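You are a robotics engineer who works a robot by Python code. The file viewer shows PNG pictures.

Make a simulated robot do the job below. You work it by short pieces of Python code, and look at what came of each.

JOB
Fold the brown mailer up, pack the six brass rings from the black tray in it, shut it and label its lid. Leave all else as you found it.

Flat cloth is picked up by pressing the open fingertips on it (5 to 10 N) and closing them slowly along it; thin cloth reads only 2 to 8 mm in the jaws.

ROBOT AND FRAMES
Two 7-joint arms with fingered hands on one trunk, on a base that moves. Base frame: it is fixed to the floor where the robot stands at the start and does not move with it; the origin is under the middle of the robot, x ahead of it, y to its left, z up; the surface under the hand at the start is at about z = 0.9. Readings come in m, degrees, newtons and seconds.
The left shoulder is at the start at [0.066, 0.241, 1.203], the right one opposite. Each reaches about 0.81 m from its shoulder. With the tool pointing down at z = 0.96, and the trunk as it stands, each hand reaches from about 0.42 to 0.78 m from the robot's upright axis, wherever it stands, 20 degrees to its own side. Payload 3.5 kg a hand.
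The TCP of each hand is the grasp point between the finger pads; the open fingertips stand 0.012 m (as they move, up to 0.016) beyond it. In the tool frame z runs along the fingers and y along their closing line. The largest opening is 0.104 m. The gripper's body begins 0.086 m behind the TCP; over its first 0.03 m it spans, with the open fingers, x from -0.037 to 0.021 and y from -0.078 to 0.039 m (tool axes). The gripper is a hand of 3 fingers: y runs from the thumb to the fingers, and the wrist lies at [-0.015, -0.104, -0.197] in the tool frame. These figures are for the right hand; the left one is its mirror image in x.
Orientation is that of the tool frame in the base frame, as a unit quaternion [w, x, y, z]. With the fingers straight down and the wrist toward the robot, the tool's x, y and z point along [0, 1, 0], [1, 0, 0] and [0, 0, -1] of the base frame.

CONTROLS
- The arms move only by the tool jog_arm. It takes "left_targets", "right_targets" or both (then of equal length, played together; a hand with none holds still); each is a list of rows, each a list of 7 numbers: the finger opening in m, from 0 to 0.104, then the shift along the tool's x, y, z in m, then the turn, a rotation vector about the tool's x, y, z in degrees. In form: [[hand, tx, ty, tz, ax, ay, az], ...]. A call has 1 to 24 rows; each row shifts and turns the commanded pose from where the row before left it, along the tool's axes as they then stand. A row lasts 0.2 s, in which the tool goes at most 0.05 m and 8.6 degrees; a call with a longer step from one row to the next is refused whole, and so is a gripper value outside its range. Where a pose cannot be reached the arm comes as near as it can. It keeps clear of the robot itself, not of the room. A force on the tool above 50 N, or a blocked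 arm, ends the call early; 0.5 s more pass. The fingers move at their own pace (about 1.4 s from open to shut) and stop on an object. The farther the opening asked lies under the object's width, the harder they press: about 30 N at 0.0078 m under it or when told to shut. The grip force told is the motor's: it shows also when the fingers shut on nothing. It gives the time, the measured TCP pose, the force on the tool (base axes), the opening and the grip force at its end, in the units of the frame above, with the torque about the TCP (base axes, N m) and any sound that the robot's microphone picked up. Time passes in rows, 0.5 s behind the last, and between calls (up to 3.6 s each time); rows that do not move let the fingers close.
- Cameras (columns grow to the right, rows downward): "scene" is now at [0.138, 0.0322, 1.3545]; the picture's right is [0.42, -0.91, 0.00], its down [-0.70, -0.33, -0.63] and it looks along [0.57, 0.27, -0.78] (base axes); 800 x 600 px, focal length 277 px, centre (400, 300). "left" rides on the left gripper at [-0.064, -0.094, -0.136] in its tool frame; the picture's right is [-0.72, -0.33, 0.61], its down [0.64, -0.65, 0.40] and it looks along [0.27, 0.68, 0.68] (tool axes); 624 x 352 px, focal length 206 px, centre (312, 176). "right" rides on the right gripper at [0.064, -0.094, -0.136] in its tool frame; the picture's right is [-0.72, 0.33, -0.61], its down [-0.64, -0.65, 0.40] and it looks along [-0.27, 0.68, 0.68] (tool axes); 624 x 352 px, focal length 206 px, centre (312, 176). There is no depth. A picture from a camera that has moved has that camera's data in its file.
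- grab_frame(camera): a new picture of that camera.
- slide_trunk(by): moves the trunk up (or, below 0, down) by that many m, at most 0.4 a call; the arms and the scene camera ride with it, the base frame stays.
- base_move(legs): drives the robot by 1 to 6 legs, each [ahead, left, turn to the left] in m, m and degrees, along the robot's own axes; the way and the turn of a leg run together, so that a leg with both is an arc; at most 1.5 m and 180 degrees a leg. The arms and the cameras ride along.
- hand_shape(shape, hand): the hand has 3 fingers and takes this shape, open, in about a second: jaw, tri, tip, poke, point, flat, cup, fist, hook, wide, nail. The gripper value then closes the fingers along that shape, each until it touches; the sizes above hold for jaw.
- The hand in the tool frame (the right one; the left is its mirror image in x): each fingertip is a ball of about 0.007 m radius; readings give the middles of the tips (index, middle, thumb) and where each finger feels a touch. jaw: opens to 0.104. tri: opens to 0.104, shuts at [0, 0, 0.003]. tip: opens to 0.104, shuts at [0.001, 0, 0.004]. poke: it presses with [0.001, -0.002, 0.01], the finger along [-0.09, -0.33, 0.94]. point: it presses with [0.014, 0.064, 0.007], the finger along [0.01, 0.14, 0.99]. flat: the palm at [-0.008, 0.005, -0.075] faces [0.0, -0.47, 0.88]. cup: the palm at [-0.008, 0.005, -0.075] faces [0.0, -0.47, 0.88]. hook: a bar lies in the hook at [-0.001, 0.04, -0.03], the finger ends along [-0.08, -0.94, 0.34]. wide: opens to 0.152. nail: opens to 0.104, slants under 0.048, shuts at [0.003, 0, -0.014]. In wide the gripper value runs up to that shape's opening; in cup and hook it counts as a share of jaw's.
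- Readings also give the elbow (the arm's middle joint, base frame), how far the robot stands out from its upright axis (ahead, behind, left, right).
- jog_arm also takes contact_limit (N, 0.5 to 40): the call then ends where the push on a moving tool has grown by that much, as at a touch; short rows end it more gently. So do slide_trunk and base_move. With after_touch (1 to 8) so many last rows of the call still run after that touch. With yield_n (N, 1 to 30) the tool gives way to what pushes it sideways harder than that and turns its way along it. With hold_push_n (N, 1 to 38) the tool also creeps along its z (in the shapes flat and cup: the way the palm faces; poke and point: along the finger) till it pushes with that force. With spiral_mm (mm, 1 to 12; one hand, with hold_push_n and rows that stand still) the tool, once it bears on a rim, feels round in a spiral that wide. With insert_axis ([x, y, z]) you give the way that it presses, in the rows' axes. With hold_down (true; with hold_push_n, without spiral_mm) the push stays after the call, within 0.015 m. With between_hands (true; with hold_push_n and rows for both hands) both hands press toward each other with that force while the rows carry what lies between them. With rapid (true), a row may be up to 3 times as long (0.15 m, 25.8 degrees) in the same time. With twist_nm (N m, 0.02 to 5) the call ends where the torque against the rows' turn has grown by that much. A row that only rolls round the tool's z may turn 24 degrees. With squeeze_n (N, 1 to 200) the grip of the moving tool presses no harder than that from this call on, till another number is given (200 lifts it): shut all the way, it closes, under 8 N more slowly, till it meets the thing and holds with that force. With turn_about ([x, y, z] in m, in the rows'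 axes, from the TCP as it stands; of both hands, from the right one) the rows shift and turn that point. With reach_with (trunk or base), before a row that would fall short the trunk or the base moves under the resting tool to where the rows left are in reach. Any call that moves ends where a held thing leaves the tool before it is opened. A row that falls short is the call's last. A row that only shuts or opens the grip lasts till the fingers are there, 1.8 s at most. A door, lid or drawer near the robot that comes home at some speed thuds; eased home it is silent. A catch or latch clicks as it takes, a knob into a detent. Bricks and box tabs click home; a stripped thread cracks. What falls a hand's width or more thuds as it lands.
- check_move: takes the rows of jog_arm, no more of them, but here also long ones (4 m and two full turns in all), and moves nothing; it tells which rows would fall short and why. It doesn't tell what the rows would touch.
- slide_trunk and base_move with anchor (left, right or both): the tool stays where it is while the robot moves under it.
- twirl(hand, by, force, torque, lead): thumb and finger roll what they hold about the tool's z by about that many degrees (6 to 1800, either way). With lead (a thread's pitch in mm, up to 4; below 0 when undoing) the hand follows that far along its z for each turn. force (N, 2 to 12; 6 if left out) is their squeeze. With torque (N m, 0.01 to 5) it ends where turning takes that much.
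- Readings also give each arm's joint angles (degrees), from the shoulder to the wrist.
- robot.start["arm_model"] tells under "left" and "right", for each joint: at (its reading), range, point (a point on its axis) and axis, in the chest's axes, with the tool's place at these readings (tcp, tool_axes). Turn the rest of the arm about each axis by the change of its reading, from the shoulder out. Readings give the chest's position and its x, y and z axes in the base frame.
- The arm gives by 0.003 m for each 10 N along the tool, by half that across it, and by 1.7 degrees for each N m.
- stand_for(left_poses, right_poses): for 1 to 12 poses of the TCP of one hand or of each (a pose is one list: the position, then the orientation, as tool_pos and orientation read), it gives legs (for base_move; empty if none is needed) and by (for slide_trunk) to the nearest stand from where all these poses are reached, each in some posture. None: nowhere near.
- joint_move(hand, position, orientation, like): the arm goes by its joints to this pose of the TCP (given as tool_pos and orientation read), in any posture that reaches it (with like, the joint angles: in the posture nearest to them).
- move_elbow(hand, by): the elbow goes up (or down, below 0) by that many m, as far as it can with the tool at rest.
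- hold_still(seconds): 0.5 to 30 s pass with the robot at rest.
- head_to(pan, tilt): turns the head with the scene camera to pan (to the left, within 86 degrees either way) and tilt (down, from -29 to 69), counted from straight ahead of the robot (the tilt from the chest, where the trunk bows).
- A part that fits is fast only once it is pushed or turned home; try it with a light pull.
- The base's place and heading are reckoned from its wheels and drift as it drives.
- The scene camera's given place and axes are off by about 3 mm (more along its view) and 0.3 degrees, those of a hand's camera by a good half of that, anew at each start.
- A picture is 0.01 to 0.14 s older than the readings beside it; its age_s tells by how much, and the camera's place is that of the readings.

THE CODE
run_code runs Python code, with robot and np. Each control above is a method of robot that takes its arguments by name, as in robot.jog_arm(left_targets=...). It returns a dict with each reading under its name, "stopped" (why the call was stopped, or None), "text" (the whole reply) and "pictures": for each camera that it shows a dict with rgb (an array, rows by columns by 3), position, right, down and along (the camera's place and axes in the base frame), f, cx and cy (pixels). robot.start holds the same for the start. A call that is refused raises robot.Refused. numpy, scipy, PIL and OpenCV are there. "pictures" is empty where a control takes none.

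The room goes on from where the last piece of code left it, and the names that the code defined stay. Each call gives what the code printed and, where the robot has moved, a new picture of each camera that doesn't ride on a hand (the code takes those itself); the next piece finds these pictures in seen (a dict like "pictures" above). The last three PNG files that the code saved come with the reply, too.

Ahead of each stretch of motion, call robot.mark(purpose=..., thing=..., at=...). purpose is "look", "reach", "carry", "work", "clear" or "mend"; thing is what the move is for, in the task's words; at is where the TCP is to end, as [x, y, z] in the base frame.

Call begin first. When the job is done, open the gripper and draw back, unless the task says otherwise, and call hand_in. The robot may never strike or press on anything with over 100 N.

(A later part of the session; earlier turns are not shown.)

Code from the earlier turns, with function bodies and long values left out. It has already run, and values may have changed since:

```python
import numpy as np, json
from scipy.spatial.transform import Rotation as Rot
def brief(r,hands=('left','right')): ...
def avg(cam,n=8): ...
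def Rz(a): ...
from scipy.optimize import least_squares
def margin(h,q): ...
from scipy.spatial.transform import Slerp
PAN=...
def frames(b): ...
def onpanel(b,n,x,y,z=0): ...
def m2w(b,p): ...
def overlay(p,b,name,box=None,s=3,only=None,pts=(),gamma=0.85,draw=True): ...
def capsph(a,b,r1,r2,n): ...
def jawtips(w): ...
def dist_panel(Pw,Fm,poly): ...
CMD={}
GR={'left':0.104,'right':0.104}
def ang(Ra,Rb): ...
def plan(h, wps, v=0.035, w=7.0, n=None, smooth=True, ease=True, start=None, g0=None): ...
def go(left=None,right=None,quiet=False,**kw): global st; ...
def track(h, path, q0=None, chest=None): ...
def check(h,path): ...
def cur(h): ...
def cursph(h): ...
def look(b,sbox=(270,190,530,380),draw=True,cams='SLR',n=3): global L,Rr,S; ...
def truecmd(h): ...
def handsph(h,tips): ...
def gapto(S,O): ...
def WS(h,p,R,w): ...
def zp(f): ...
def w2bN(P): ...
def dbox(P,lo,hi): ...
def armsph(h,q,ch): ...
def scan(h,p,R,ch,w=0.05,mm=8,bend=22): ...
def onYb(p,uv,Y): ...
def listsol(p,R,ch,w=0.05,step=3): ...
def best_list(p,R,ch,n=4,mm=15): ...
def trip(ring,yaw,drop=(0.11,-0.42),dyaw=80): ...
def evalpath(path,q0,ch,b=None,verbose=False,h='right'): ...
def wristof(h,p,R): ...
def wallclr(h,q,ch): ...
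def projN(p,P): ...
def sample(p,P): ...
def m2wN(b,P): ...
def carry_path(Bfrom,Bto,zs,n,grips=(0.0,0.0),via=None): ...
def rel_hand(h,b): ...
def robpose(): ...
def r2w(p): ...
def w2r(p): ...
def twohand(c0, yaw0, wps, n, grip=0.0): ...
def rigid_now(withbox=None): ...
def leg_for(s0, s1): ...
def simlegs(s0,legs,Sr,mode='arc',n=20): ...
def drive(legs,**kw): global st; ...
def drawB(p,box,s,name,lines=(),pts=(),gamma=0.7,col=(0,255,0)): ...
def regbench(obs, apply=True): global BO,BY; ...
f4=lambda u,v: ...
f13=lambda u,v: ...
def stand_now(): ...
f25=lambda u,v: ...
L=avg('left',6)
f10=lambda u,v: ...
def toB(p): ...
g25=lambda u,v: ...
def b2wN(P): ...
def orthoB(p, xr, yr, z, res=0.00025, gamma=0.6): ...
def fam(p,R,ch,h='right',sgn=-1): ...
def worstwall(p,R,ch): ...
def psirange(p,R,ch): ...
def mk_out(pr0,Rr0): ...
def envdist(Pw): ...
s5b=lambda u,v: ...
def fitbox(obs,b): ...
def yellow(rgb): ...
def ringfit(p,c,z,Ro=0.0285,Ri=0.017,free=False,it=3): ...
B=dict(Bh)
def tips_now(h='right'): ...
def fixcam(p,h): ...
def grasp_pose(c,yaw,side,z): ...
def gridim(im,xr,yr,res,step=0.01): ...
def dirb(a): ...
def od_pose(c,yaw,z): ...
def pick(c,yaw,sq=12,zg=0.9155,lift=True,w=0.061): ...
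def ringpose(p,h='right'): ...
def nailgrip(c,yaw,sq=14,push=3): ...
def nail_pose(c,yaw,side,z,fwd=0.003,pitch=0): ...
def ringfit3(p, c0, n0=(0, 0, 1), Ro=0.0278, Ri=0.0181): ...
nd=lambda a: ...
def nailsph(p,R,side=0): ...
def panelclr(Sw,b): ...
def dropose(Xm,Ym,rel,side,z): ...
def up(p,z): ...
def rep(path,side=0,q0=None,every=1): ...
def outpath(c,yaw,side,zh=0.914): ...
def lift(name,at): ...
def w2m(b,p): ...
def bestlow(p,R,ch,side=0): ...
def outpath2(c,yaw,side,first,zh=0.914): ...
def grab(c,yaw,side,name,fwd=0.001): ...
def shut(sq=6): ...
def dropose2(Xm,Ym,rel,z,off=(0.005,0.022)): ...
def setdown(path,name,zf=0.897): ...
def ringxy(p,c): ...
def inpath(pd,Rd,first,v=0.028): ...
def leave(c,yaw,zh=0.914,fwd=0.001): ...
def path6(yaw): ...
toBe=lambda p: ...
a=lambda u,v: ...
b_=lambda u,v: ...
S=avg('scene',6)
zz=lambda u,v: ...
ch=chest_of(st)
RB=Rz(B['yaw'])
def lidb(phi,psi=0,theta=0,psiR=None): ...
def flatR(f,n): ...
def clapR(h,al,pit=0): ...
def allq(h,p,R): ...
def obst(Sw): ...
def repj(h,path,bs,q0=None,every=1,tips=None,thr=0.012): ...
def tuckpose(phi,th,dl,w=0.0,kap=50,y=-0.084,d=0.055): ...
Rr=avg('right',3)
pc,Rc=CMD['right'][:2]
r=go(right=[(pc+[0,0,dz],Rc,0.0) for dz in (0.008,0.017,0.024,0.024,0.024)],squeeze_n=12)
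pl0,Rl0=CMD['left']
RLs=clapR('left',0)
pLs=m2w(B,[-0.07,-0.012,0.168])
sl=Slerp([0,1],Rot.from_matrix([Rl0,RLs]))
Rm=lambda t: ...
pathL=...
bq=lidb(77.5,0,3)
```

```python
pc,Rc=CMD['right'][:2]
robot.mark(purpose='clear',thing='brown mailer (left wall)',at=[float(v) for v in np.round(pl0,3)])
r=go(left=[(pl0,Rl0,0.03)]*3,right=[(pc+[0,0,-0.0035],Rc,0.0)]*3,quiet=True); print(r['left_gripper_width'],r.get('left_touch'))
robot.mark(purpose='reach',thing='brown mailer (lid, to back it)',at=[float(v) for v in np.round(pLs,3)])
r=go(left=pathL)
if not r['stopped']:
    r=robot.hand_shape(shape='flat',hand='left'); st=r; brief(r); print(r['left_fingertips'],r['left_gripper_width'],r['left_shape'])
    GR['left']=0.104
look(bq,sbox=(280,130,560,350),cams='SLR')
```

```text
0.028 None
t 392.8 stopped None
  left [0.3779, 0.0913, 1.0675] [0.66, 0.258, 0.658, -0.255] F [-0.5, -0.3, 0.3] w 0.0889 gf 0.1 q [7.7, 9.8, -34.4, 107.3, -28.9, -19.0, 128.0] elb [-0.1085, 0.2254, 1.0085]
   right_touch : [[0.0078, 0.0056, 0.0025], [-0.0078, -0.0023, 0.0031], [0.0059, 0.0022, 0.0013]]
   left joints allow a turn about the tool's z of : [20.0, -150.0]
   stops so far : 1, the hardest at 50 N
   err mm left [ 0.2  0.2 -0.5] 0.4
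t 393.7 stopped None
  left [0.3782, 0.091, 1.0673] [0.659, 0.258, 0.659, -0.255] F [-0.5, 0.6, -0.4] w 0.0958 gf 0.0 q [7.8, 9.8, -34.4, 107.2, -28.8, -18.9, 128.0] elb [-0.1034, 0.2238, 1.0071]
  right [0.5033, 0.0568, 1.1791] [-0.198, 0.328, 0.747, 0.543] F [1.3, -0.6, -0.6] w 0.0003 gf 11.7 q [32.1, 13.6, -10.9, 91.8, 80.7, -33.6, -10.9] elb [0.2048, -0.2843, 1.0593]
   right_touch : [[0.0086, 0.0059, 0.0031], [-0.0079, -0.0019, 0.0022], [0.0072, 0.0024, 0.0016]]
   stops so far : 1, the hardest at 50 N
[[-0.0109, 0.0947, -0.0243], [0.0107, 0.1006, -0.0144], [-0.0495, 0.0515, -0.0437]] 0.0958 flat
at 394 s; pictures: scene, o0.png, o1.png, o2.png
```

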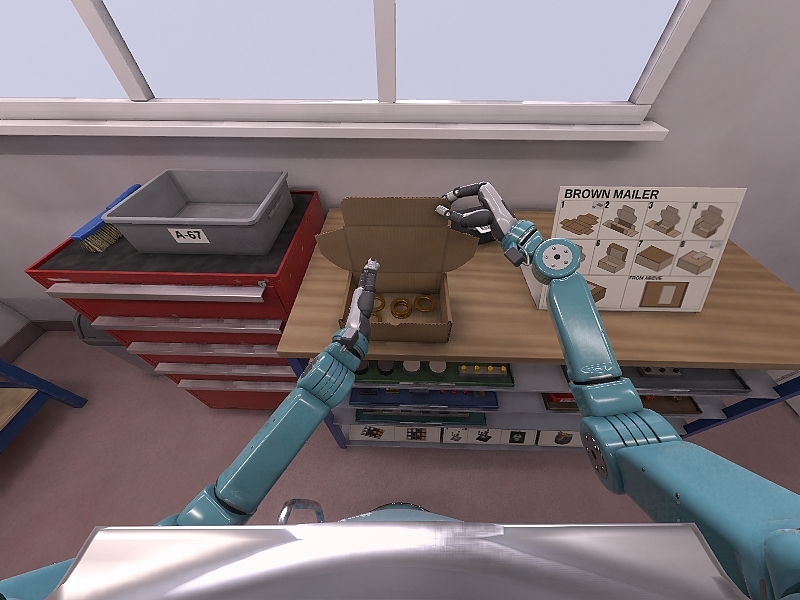

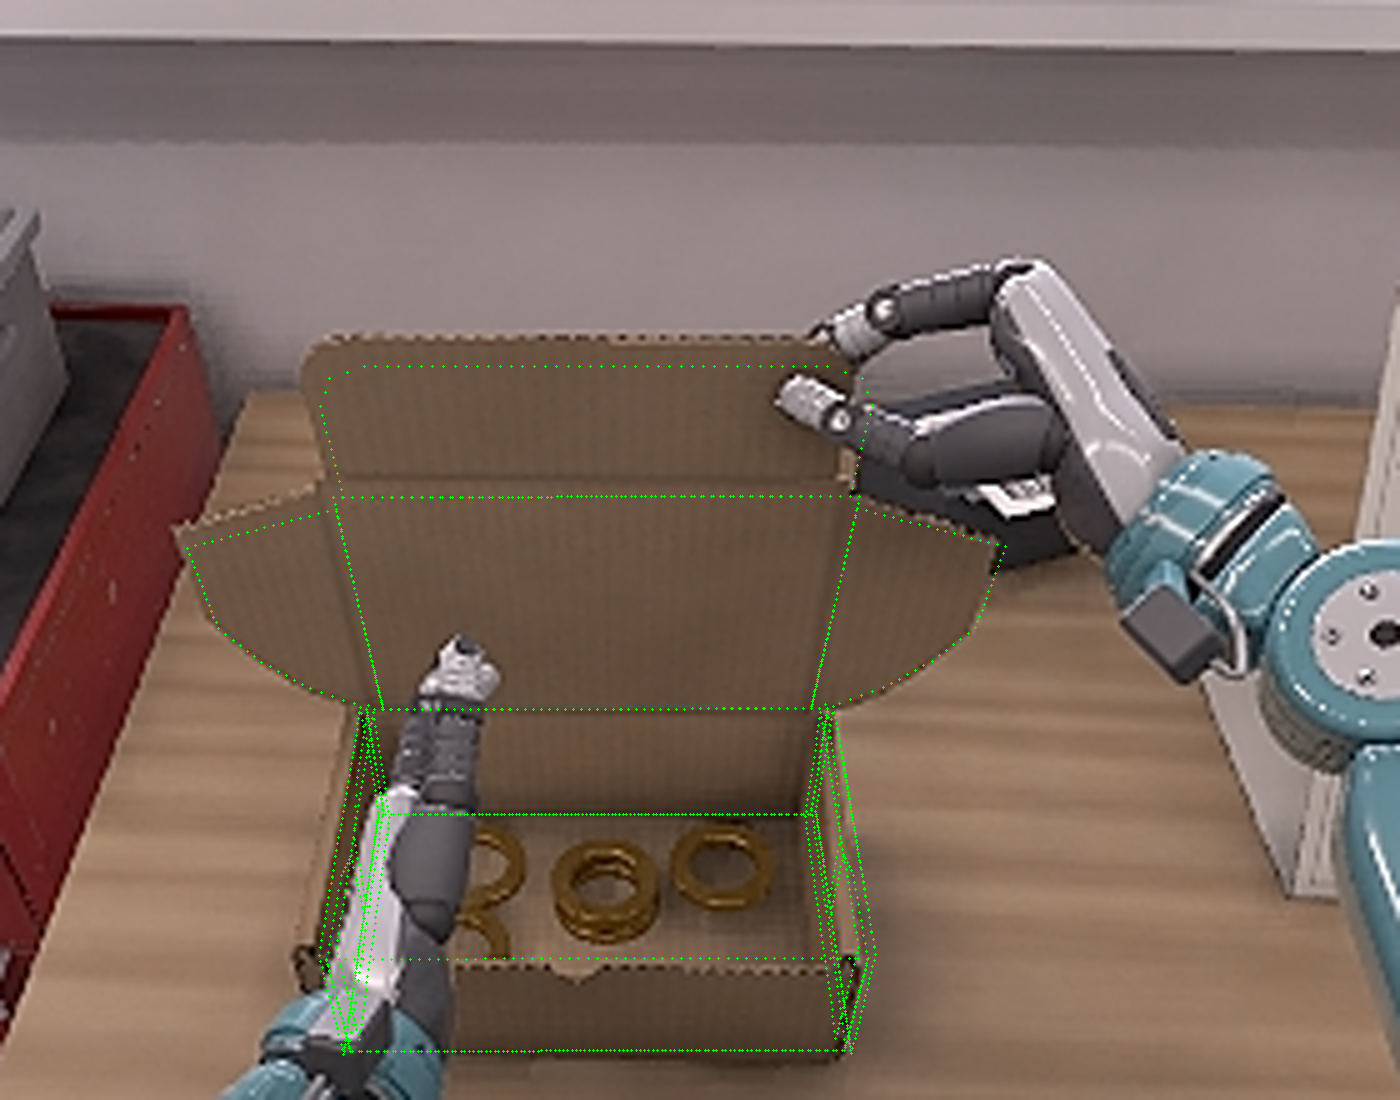

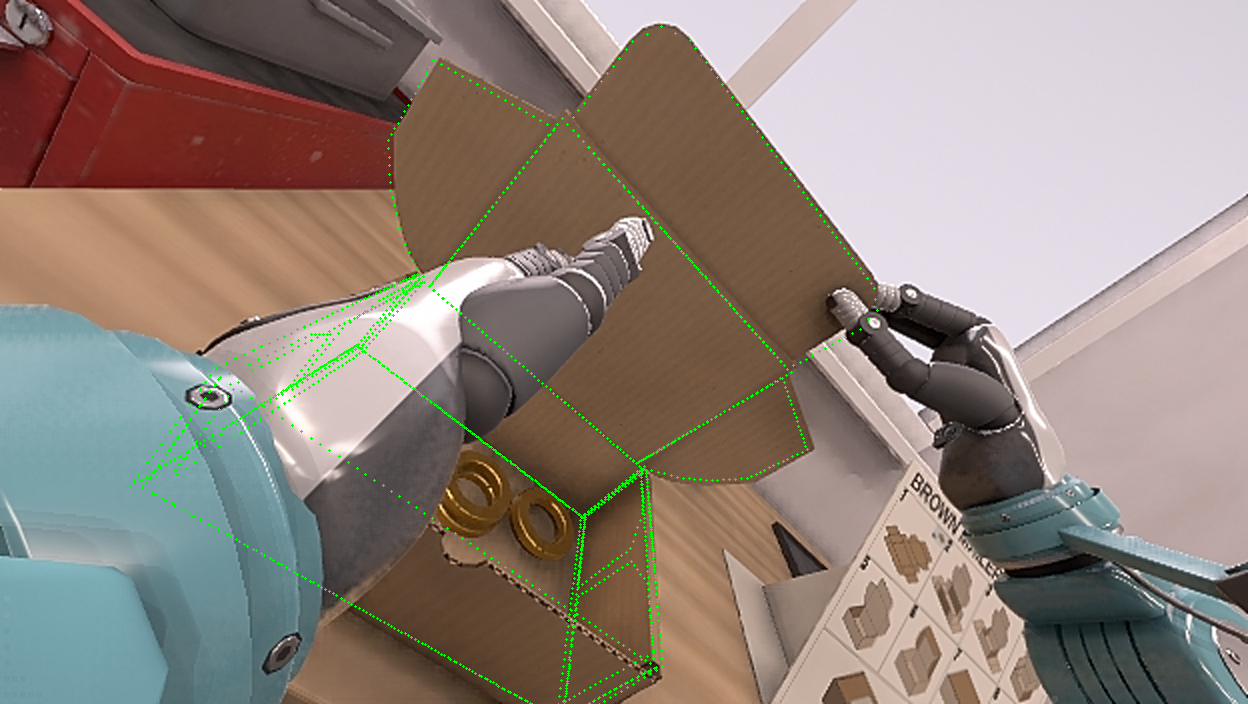

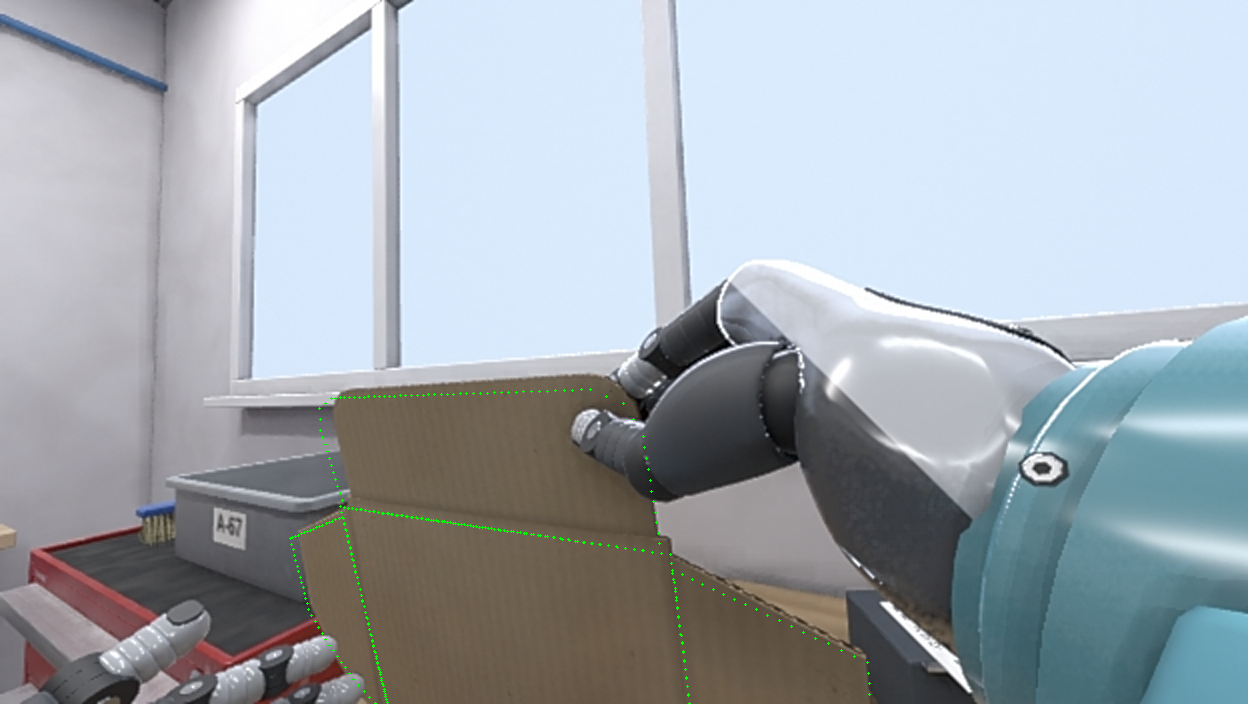

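```python
def scorr(p):
    q=dict(p); q['cx']=p['cx']-2.7; q['cy']=p['cy']-1.2; return q
def fitall(obs,b,keys,prior=None):
    # obs: (pic,(u,v),panel,(x,y,z)) or (pic,(u,v),panel,((x,y,z),(x,y,z))); panel 'm' = box frame
    def P3(bb,F,n,x): return m2w(bb,x) if n=='m' else (F[n]@[*x,1])[:3]
    def res(x):
        bb=dict(b,**dict(zip(keys,x))); F=frames(bb); out=[]
        for p,uv,n,P_ in obs:
            P_=np.array(P_,float)
            if P_.ndim==1: out+=list(projN(p,P3(bb,F,n,P_)[None])[0]-uv)
            else:
                a,c=P3(bb,F,n,P_[0])-p['position'],P3(bb,F,n,P_[1])-p['position']; nn=np.cross(a,c); nn/=np.linalg.norm(nn)
                d=p['along']+(uv[0]-p['cx'])/p['f']*p['right']+(uv[1]-p['cy'])/p['f']*p['down']; out.append(p['f']*(nn@d))
        return np.array(out)
    s=least_squares(res,[b.get(k,0) for k in keys],x_scale=[0.01 if k in 'xy' else 1 for k in keys],loss='soft_l1',f_scale=1.5); print('res',np.round(s.fun,1))
    bb=dict(b,**{k:float(v) for k,v in zip(keys,s.x)})
    print('shift',np.round(w2m(b,m2w(bb,[0,0,0]))[:2]*1000,1),'dyaw',round(bb['yaw']-b['yaw'],2),'phi',round(180-bb['lid']-bb['back'],1),{k:round(bb[k],1) for k in keys if k not in ('x','y','yaw','lid')})
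    return bb
h2=lambda u,v:(u/2,v/2); s5=lambda u,v:(280+u/5,130+v/5); Sc=scorr(S)
TT=((0.072,0,0),(0.072,0.05,0))
obs=[(L,h2(440,58),'wL',(0.069,-0.122,0)),(L,h2(815,450),'wR',(0.069,0.122,0)),(L,h2(568,109),'lid',(0.153,0.11,0)),(L,h2(793,367),'lid',(0.153,-0.11,0)),(L,h2(585,517),'m',(0.0766,-0.113,0.0028)),(L,h2(760,133),'tuck',TT),
     (Rr,h2(450,384),'tuck',TT),(Rr,h2(670,537),'lid',(0.153,-0.11,0)),(Rr,h2(866,650),'wR',(0.069,0.122,0)),(Rr,h2(296,530),'wL',(0.069,-0.122,0)),
     (Sc,s5(175,528),'wL',(0.069,-0.122,0)),(Sc,s5(990,533),'wR',(0.069,0.122,0)),(Sc,s5(830,1063),'m',(-0.0794,-0.1229,0)),(Sc,s5(500,1057),'m',((-0.0794,0,0),(-0.0794,0.1,0))),(Sc,s5(600,338),'tuck',TT)]
bq=fitall(obs,bq,['x','y','yaw','lid','tuck'])
B.update(x=bq['x'],y=bq['y'],yaw=bq['yaw']); RB=Rz(B['yaw'])
print(np.round(w2m(B,CMD['right'][0]),4), np.round(np.linalg.inv(frames(bq)['tuck'])@[*CMD['right'][0],1],4))
print(truecmd('left'),np.round((tips_now('left')-CMD['left'][0])@CMD['left'][1],4))
overlay(Sc,bq,'o0.png',(280,130,560,350),5); overlay(L,bq,'o1.png',s=2)
```

```text
res [-0.5  0.5 -3.8 -2.  -0.9  3.4 -1.4 -0.3 -3.6  1.9  0.2  1.3  1.5  2.9
 -1.   0.9  1.3  1.4 -0.2  0.5  0.1  0.2  1.7  0.1  0.9 -0.6]
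shift [-7.3  1.3] dyaw -0.5 phi 82.9 {'tuck': 4.3}
[ 0.0471 -0.0875  0.2768] [ 0.0483 -0.0875  0.0043  1.    ]
[-0.00155002  0.00021133 -0.00023402] [[-0.0115  0.0946 -0.0239]
 [ 0.0105  0.1012 -0.015 ]
 [-0.0487  0.051  -0.0435]]
at 394 s; pictures: scene, o0.png, o1.png
```

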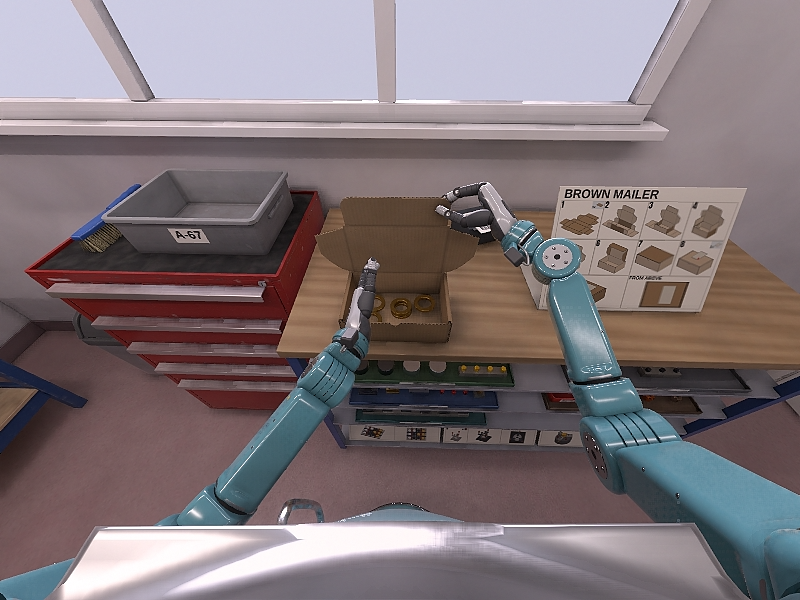

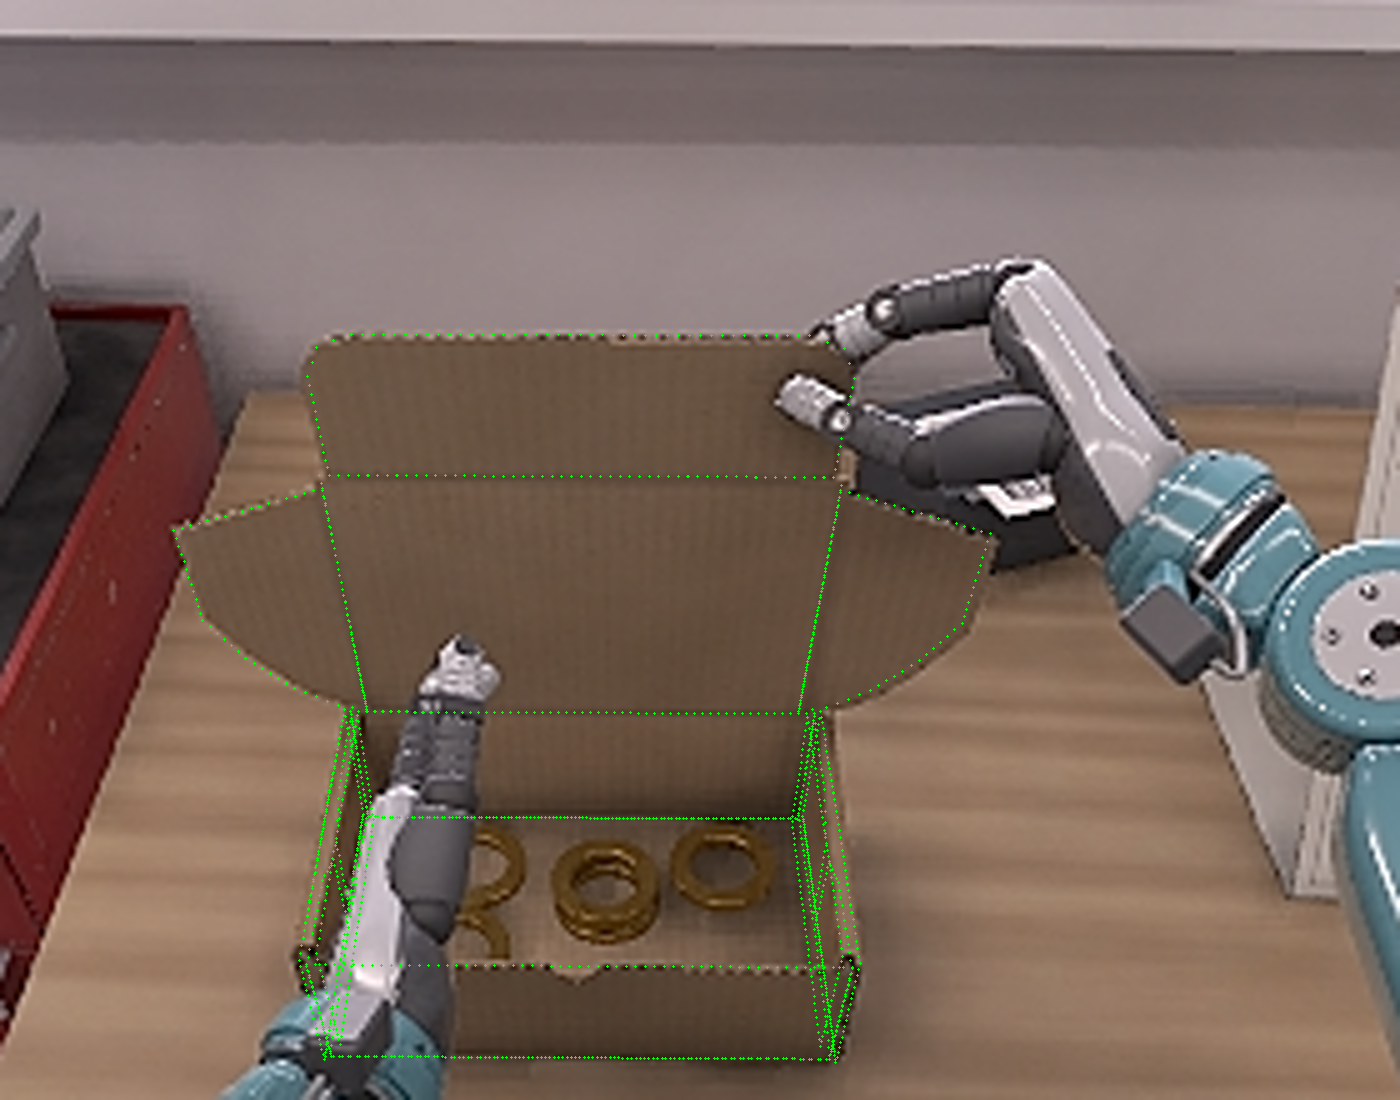

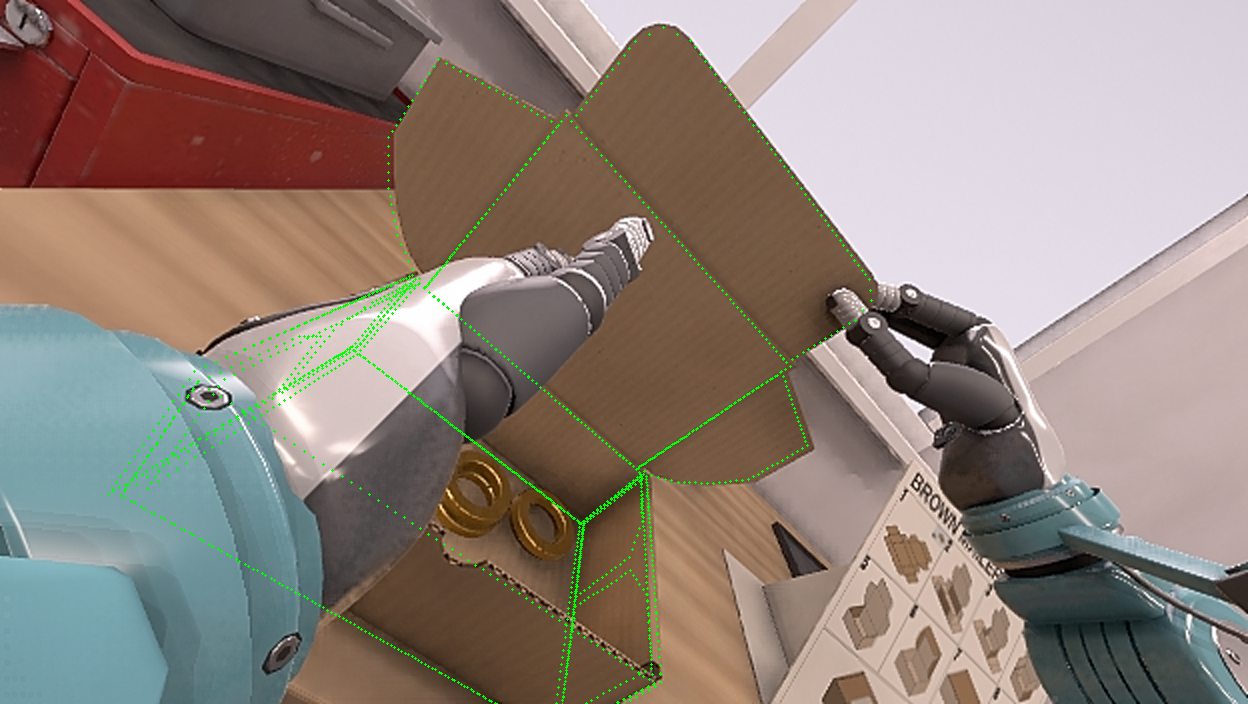

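```python
FT={'left':np.array([[-0.0113,0.0946,-0.024],[0.0106,0.101,-0.0147],[-0.049,0.051,-0.0436]])}; FT['right']=FT['left']*[-1,1,1]
def flatsph(h,p,R):
    S_,N_=handsph(h,jawtips(0.05)); keep=~np.isin(N_,['fing','thumb']); S_=S_[keep]; N_=list(N_[keep]); t=FT['right']; E=[]
    for k,x in ((0,0.010),(1,-0.013)):
        c=capsph(np.array([x,0.030,-0.069]),t[k],0.011,0.0075,9); E+=list(c); N_+=['fing']*len(c)
    c=capsph(np.array([0.012,-0.026,-0.075]),np.array([0.036,0.012,-0.056]),0.019,0.013,4)+capsph(np.array([0.036,0.012,-0.056]),t[2],0.012,0.008,6); E+=list(c); N_+=['thumb']*len(c)
    E=np.array(E)
    if h=='left': E[:,0]*=-1
    S_=np.vstack([S_,E]); return np.c_[S_[:,:3]@R.T+p,S_[:,3]],np.array(N_)
def flatclr(h,p,R,b,thr=0.012):
    S_,N_=flatsph(h,p,R); F=frames(b); out=[]
    for n in PAN:
        if n[0]=='e': continue
        d=dist_panel(S_[:,:3],F[n],PAN[n][2])-S_[:,3]
        for part in dict.fromkeys(N_):
            m=d[N_==part].min()
            if m<thr: out.append(f'{part}-{n}:{m*1000:.0f}')
    o=obst(S_); out+=[f'{k}:{v*1000:.0f}' for k,v in o.items() if v<0.03]
    return out
def repf(h,path,bs,q0=None,every=1,thr=0.012):
    qq=track(h,path,q0=np.array(st[h+'_joint angles'] if q0 is None else q0,float),chest=ch)
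    for i,(x,q) in enumerate(zip(path,qq)):
        if i%every and i!=len(path)-1: continue
        b=bs[i] if isinstance(bs,list) else bs
        if q is None: print(i,'unreachable'); continue
        o=obst(armsph(h,q,ch)); k=min(o,key=o.get)
        print(i,np.round(w2m(B,x[0]+x[1]@FT[h][1]),3),np.round(q).astype(int).tolist(),int(margin(h,q)),flatclr(h,x[0],x[1],b,thr),k,round(o[k],3))
    return qq
RLb=clapR('left',0,-14)
def backpose(phi,push=0.0):
    c=onpanel(lidb(phi),'lid',0.124,-0.045,0.0088)
    return (c+RB@np.array([push,0,0])-RLb@FT['left'][1],RLb,0.104)
def pinchpt(phi,th): return onpanel(lidb(phi,0,th),'tuck',0.0483,-0.0875,0.0043)
pL1=backpose(83,-0.003)
pathL=plan('left',[(pL1[0]-RB@np.array([0.012,-0.004,0.002]),RLb,0.104),pL1],v=0.03)
qq=repf('left',pathL,bq)
seq=[(83.5,6),(85.5,15),(88,25),(90,34),(92,42),(93.5,50)]
Rc=CMD['right'][1]; off=CMD['right'][0]-pinchpt(82.9,4.3)
pathR2=[(pinchpt(*a)+off-[0,0,dz],Rc,0.0) for a,dz in zip(seq,(0.003,0.005,0.005,0.005,0.005,0.005))]
pathL2=[backpose(a[0],0.002+0.002*(i>0)) for i,a in enumerate(seq)]
repf('left',pathL2,[lidb(a[0],0,a[1]) for a in seq],q0=qq[-1])
print([np.round(w2m(B,x[0]),3).tolist() for x in pathR2])
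print([round(gapto(WS('right',*a),flatsph('left',b_[0],b_[1])[0]),3) for a,b_ in zip(pathR2,pathL2)]); check('left',pathL)
```

```text
0 [0.015 0.026 0.164] [6, 5, -33, 106, -30, -16, 123] 27 [] bench 0.177
1 [ 0.016 -0.006  0.177] [5, -3, -32, 101, -39, -10, 123] 19 [] bench 0.17
2 [ 0.026 -0.029  0.188] [5, -11, -28, 94, -40, -2, 116] 11 [] bench 0.156
3 [ 0.041 -0.041  0.199] [8, -17, -23, 87, -45, 6, 115] 6 [] bench 0.138
4 [ 0.053 -0.045  0.2  ] [10, -18, -22, 84, -45, 6, 115] 5 ['fing-lid:3'] bench 0.132
0 [ 0.059 -0.045  0.201] [11, -18, -21, 83, -45, 7, 116] 4 ['fing-lid:-2'] bench 0.129
1 [ 0.065 -0.045  0.201] [12, -19, -20, 82, -47, 7, 117] 4 ['fing-lid:-4', 'fing-tuck:12'] bench 0.126
2 [ 0.071 -0.045  0.202] [13, -19, -20, 81, -47, 8, 118] 4 ['fing-lid:-4'] bench 0.123
3 [ 0.075 -0.045  0.202] [14, -19, -19, 80, -48, 8, 118] 3 ['fing-lid:-4'] bench 0.121
4 [ 0.079 -0.045  0.203] [15, -19, -19, 79, -48, 8, 118] 3 ['fing-lid:-4'] bench 0.12
5 [ 0.082 -0.045  0.203] [15, -20, -18, 78, -48, 8, 118] 3 ['fing-lid:-4'] bench 0.118
[[0.048, -0.087, 0.274], [0.048, -0.087, 0.27], [0.049, -0.087, 0.267], [0.049, -0.087, 0.264], [0.051, -0.087, 0.261], [0.051, -0.087, 0.256]]
[np.float64(0.048), np.float64(0.043), np.float64(0.041), np.float64(0.039), np.float64(0.038), np.float64(0.037)]
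check left left hand would fall short: row 4, 5 (row 4: joint 7 at its end (1 is at the shoulder); short by 0.015 m and 3.0 degrees; another posture of the arm reaches the last pose; with reach_with the robot looks for a place from which the rows are in reach)
left fingertips at the last pose, as now bent (base frame): [[0.482, 0.1, 1.119], [0.497, 0.1, 1.1], [0.43, 0.079, 1.144]]
at 394 s; pictures: scene
```

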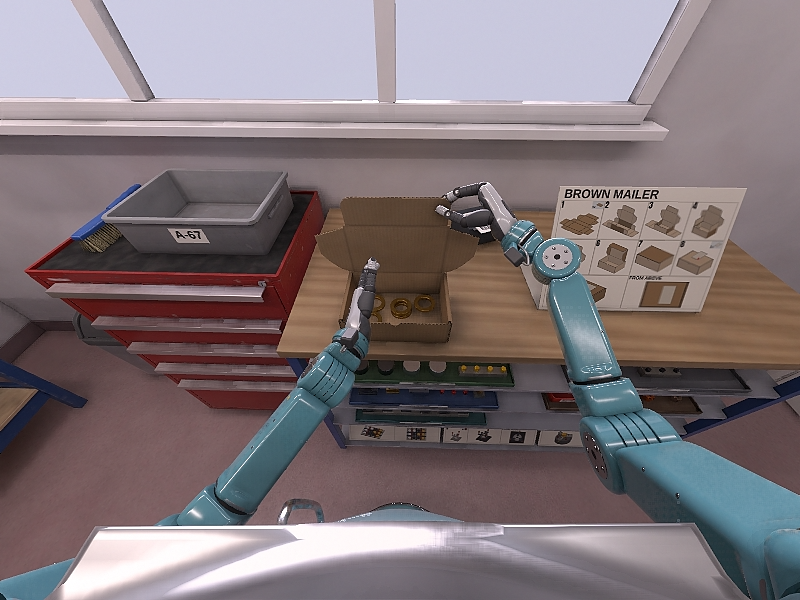

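```python
def palmR(h,yawin,pit,roll):
    # fingers toed in by yawin, pitched down by pit; roll 0 = palm inward, 90 = palm down
    sg=1 if h=='right' else -1; a,p_,r_=np.radians([yawin,pit,roll])
    f=np.array([np.cos(a)*np.cos(p_),sg*np.sin(a)*np.cos(p_),-np.sin(p_)]); n0=np.array([-np.sin(a),sg*np.cos(a),0]); n1=np.cross(f,n0)*(-sg)
    return flatR(f,np.cos(r_)*n0+np.sin(r_)*n1)
for yawin,pit,roll in [(12,-8,90),(15,-5,75)]:
    RLb=palmR('left',yawin,pit,roll)
    def backpose(phi,push=0.0):
        c=onpanel(lidb(phi),'lid',0.12,-0.035,0.0088)
        return (c+RB@np.array([push,0,0])-RLb@FT['left'][1],RLb,0.104)
    pL1=backpose(83,-0.003)
    pathL=plan('left',[(pL1[0]-RB@np.array([0.014,-0.004,0.004]),RLb,0.104),pL1],v=0.03,w=8)
    qq=repf('left',pathL,bq,every=2)
    pathL2=[backpose(a[0],0.002+0.002*(i>0)) for i,a in enumerate(seq)]
    repf('left',pathL2,[lidb(a[0],0,a[1]) for a in seq],q0=qq[-1],every=5)
    print([round(gapto(cursph('right'),flatsph('left',b_[0],b_[1])[0]),3) for b_ in pathL])
    print([round(gapto(WS('right',*a),flatsph('left',b_[0],b_[1])[0]),3) for a,b_ in zip(pathR2,pathL2)]); check('left',pathL+pathL2)
```

```text
0 [0.019 0.047 0.156] [9, 11, -36, 108, -28, -21, 125] 34 [] bench 0.177
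2 [0.02  0.044 0.158] [12, 15, -40, 108, -27, -27, 113] 35 [] bench 0.181
4 [0.021 0.035 0.166] [17, 18, -45, 109, -26, -36, 102] 34 [] bench 0.19
6 [0.024 0.021 0.175] [24, 19, -52, 110, -25, -46, 92] 34 [] bench 0.2
8 [0.029 0.002 0.184] [31, 19, -59, 109, -24, -55, 82] 34 [] bench 0.21
10 [ 0.035 -0.02   0.191] [39, 17, -66, 106, -23, -64, 73] 37 [] bench 0.216
12 [ 0.053 -0.035  0.197] [44, 14, -69, 101, -21, -66, 68] 37 ['fing-lid:3'] bench 0.214
0 [ 0.059 -0.035  0.197] [45, 14, -68, 100, -21, -65, 68] 36 ['fing-lid:-2'] bench 0.212
5 [ 0.082 -0.035  0.199] [46, 12, -66, 95, -19, -62, 67] 35 ['fing-lid:-4'] bench 0.206
[np.float64(0.144), np.float64(0.137), np.float64(0.13), np.float64(0.123), np.float64(0.115), np.float64(0.107), np.float64(0.1), np.float64(0.093), np.float64(0.088), np.float64(0.084), np.float64(0.076), np.float64(0.071), np.float64(0.066)]
[np.float64(0.057), np.float64(0.054), np.float64(0.05), np.float64(0.045), np.float64(0.041), np.float64(0.036)]
check left every row is in reach
left fingertips at the last pose, as now bent (base frame): [[0.514, 0.096, 1.103], [0.522, 0.12, 1.099], [0.472, 0.054, 1.093]]
0 [0.018 0.045 0.156] [9, 11, -36, 107, -27, -20, 124] 34 [] bench 0.177
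2 [0.019 0.034 0.16 ] [16, 18, -45, 108, -28, -29, 119] 35 [] bench 0.181
4 [0.022 0.02  0.169] [24, 22, -52, 109, -24, -38, 108] 34 [] bench 0.191
6 [0.027 0.002 0.18 ] [32, 23, -58, 110, -19, -46, 95] 34 [] bench 0.205
8 [ 0.035 -0.02   0.189] [40, 22, -65, 109, -14, -55, 83] 35 [] bench 0.218
10 [ 0.053 -0.035  0.197] [46, 19, -67, 104, -11, -58, 77] 39 ['fing-lid:3'] bench 0.221
0 [ 0.059 -0.035  0.197] [46, 19, -67, 103, -10, -57, 77] 40 ['fing-lid:-2'] bench 0.219
5 [ 0.082 -0.035  0.199] [48, 17, -66, 98, -8, -54, 75] 40 ['fing-lid:-4'] bench 0.213
[np.float64(0.142), np.float64(0.133), np.float64(0.124), np.float64(0.114), np.float64(0.105), np.float64(0.095), np.float64(0.087), np.float64(0.08), np.float64(0.074), np.float64(0.067), np.float64(0.059)]
[np.float64(0.048), np.float64(0.042), np.float64(0.037), np.float64(0.032), np.float64(0.028), np.float64(0.024)]
check left every row is in reach
left fingertips at the last pose, as now bent (base frame): [[0.513, 0.099, 1.109], [0.522, 0.119, 1.099], [0.467, 0.058, 1.111]]
at 394 s; pictures: scene
```

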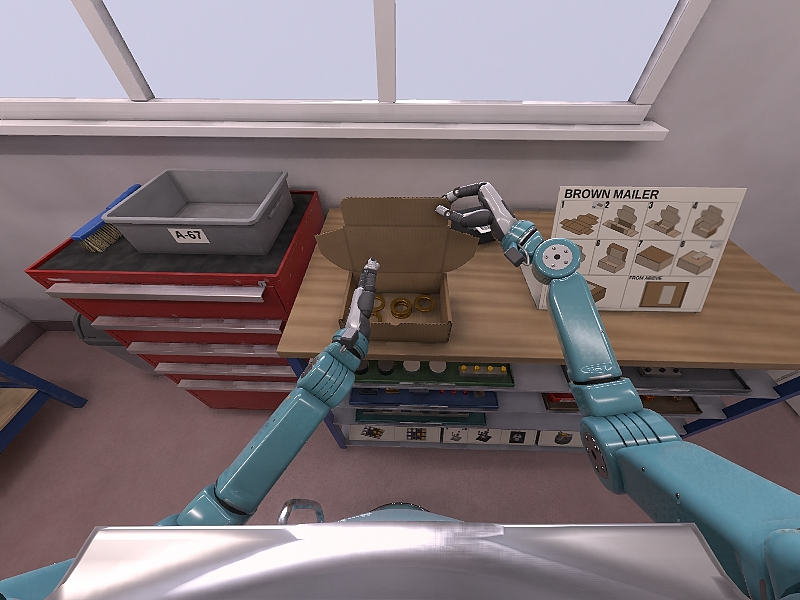

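```python
RLb=palmR('left',12,-8,90)
def backpose(phi,push=0.0):
    c=onpanel(lidb(phi),'lid',0.123,-0.045,0.0088)
    return (c+RB@np.array([push,0,0])-RLb@FT['left'][1],RLb,0.104)
pL1=backpose(83,-0.003)
pathL=plan('left',[(pL1[0]-RB@np.array([0.014,-0.004,0.004]),RLb,0.104),pL1],v=0.03,w=8)
pathL2=[backpose(a[0],0.002+0.002*(i>0)) for i,a in enumerate(seq)]
print([round(gapto(WS('right',*a),flatsph('left',b_[0],b_[1])[0]),3) for a,b_ in zip(pathR2,pathL2)])
robot.mark(purpose='reach',thing='brown mailer (lid, to back it)',at=[float(v) for v in np.round(pL1[0],3)])
r=go(left=pathL,quiet=True); print(r['stopped'],r['left_joint angles'],r.get('left_touch'),r['left_wrist_force'])
robot.mark(purpose='work',thing='brown mailer (tuck flap)',at=[float(v) for v in np.round(pathR2[-1][0],3)])
r=go(left=pathL2+pathL2[-1:],right=pathR2+pathR2[-1:],squeeze_n=20)
for h in ('left','right'): print(h,'F box',np.round(RB.T@np.array(r[h+'_wrist_force']),2),'T',np.round(RB.T@np.array(r[h+'_torque']),3),r[h+'_fingertips'])
def look2(b,sbox=(280,130,560,350),cams='SLR',n=4):
    global S,L,Rr,Sc
    S=avg('scene',n); L=avg('left',n); Rr=avg('right',n); Sc=scorr(S)
    if 'S' in cams: overlay(Sc,b,'o0.png',sbox,5)
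    if 'L' in cams: overlay(L,b,'o1.png',s=2)
    if 'R' in cams: overlay(Rr,b,'o2.png',s=2)
look2(lidb(93.5,0,50))
```

```text
[np.float64(0.05), np.float64(0.046), np.float64(0.044), np.float64(0.041), np.float64(0.036), np.float64(0.031)]
None [43.7, 11.8, -67.8, 100.3, -22.5, -66.9, 66.8] [None, [0.0162, 0.1126, -0.0178], None] [-2.8, -0.2, 0.0]
t 398.6 stopped None
  left [0.4508, 0.0878, 1.0283] [0.204, 0.63, 0.711, 0.237] F [-8.3, -3.1, -3.8] w 0.0958 gf 0.1 q [45.9, 10.5, -66.4, 94.3, -20.8, -62.2, 66.3] elb [0.0528, 0.2769, 1.0876]
  right [0.5063, 0.0596, 1.1694] [-0.192, 0.324, 0.744, 0.552] F [4.6, 4.7, 15.1] w 0.0007 gf 19.7 q [31.6, 12.2, -10.3, 89.2, 85.1, -33.0, -17.8] elb [0.1995, -0.2776, 1.0578]
   left_touch : [None, [0.0063, 0.1135, -0.0167], None]
   right_touch : [[0.0051, 0.0068, 0.0052], [-0.0077, 0.002, 0.0048], [0.0079, 0.0034, -0.0009]]
   left joints allow a turn about the tool's z of : [90.0, -60.0]
   right joints allow a turn about the tool's z of : [0.0, -90.0]
   stops so far : 1, the hardest at 50 N
   err mm left [-3.  -2.  -2.1] 0.6
   err mm right [-3.   0.6 13.1] 1.6
left F box [-8.86 -0.2  -3.8 ] T [ 0.054 -0.421 -0.13 ] [[-0.0116, 0.0963, -0.024], [0.0115, 0.1049, -0.0185], [-0.0398, 0.0571, -0.047]]
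right F box [ 5.89  2.93 15.1 ] T [-0.085 -0.214 -0.16 ] [[0.0037, 0.0107, 0.005], [-0.0099, 0.0056, 0.0051], [0.0082, -0.0004, -0.0014]]
at 399 s; pictures: scene, o0.png, o1.png, o2.png
```

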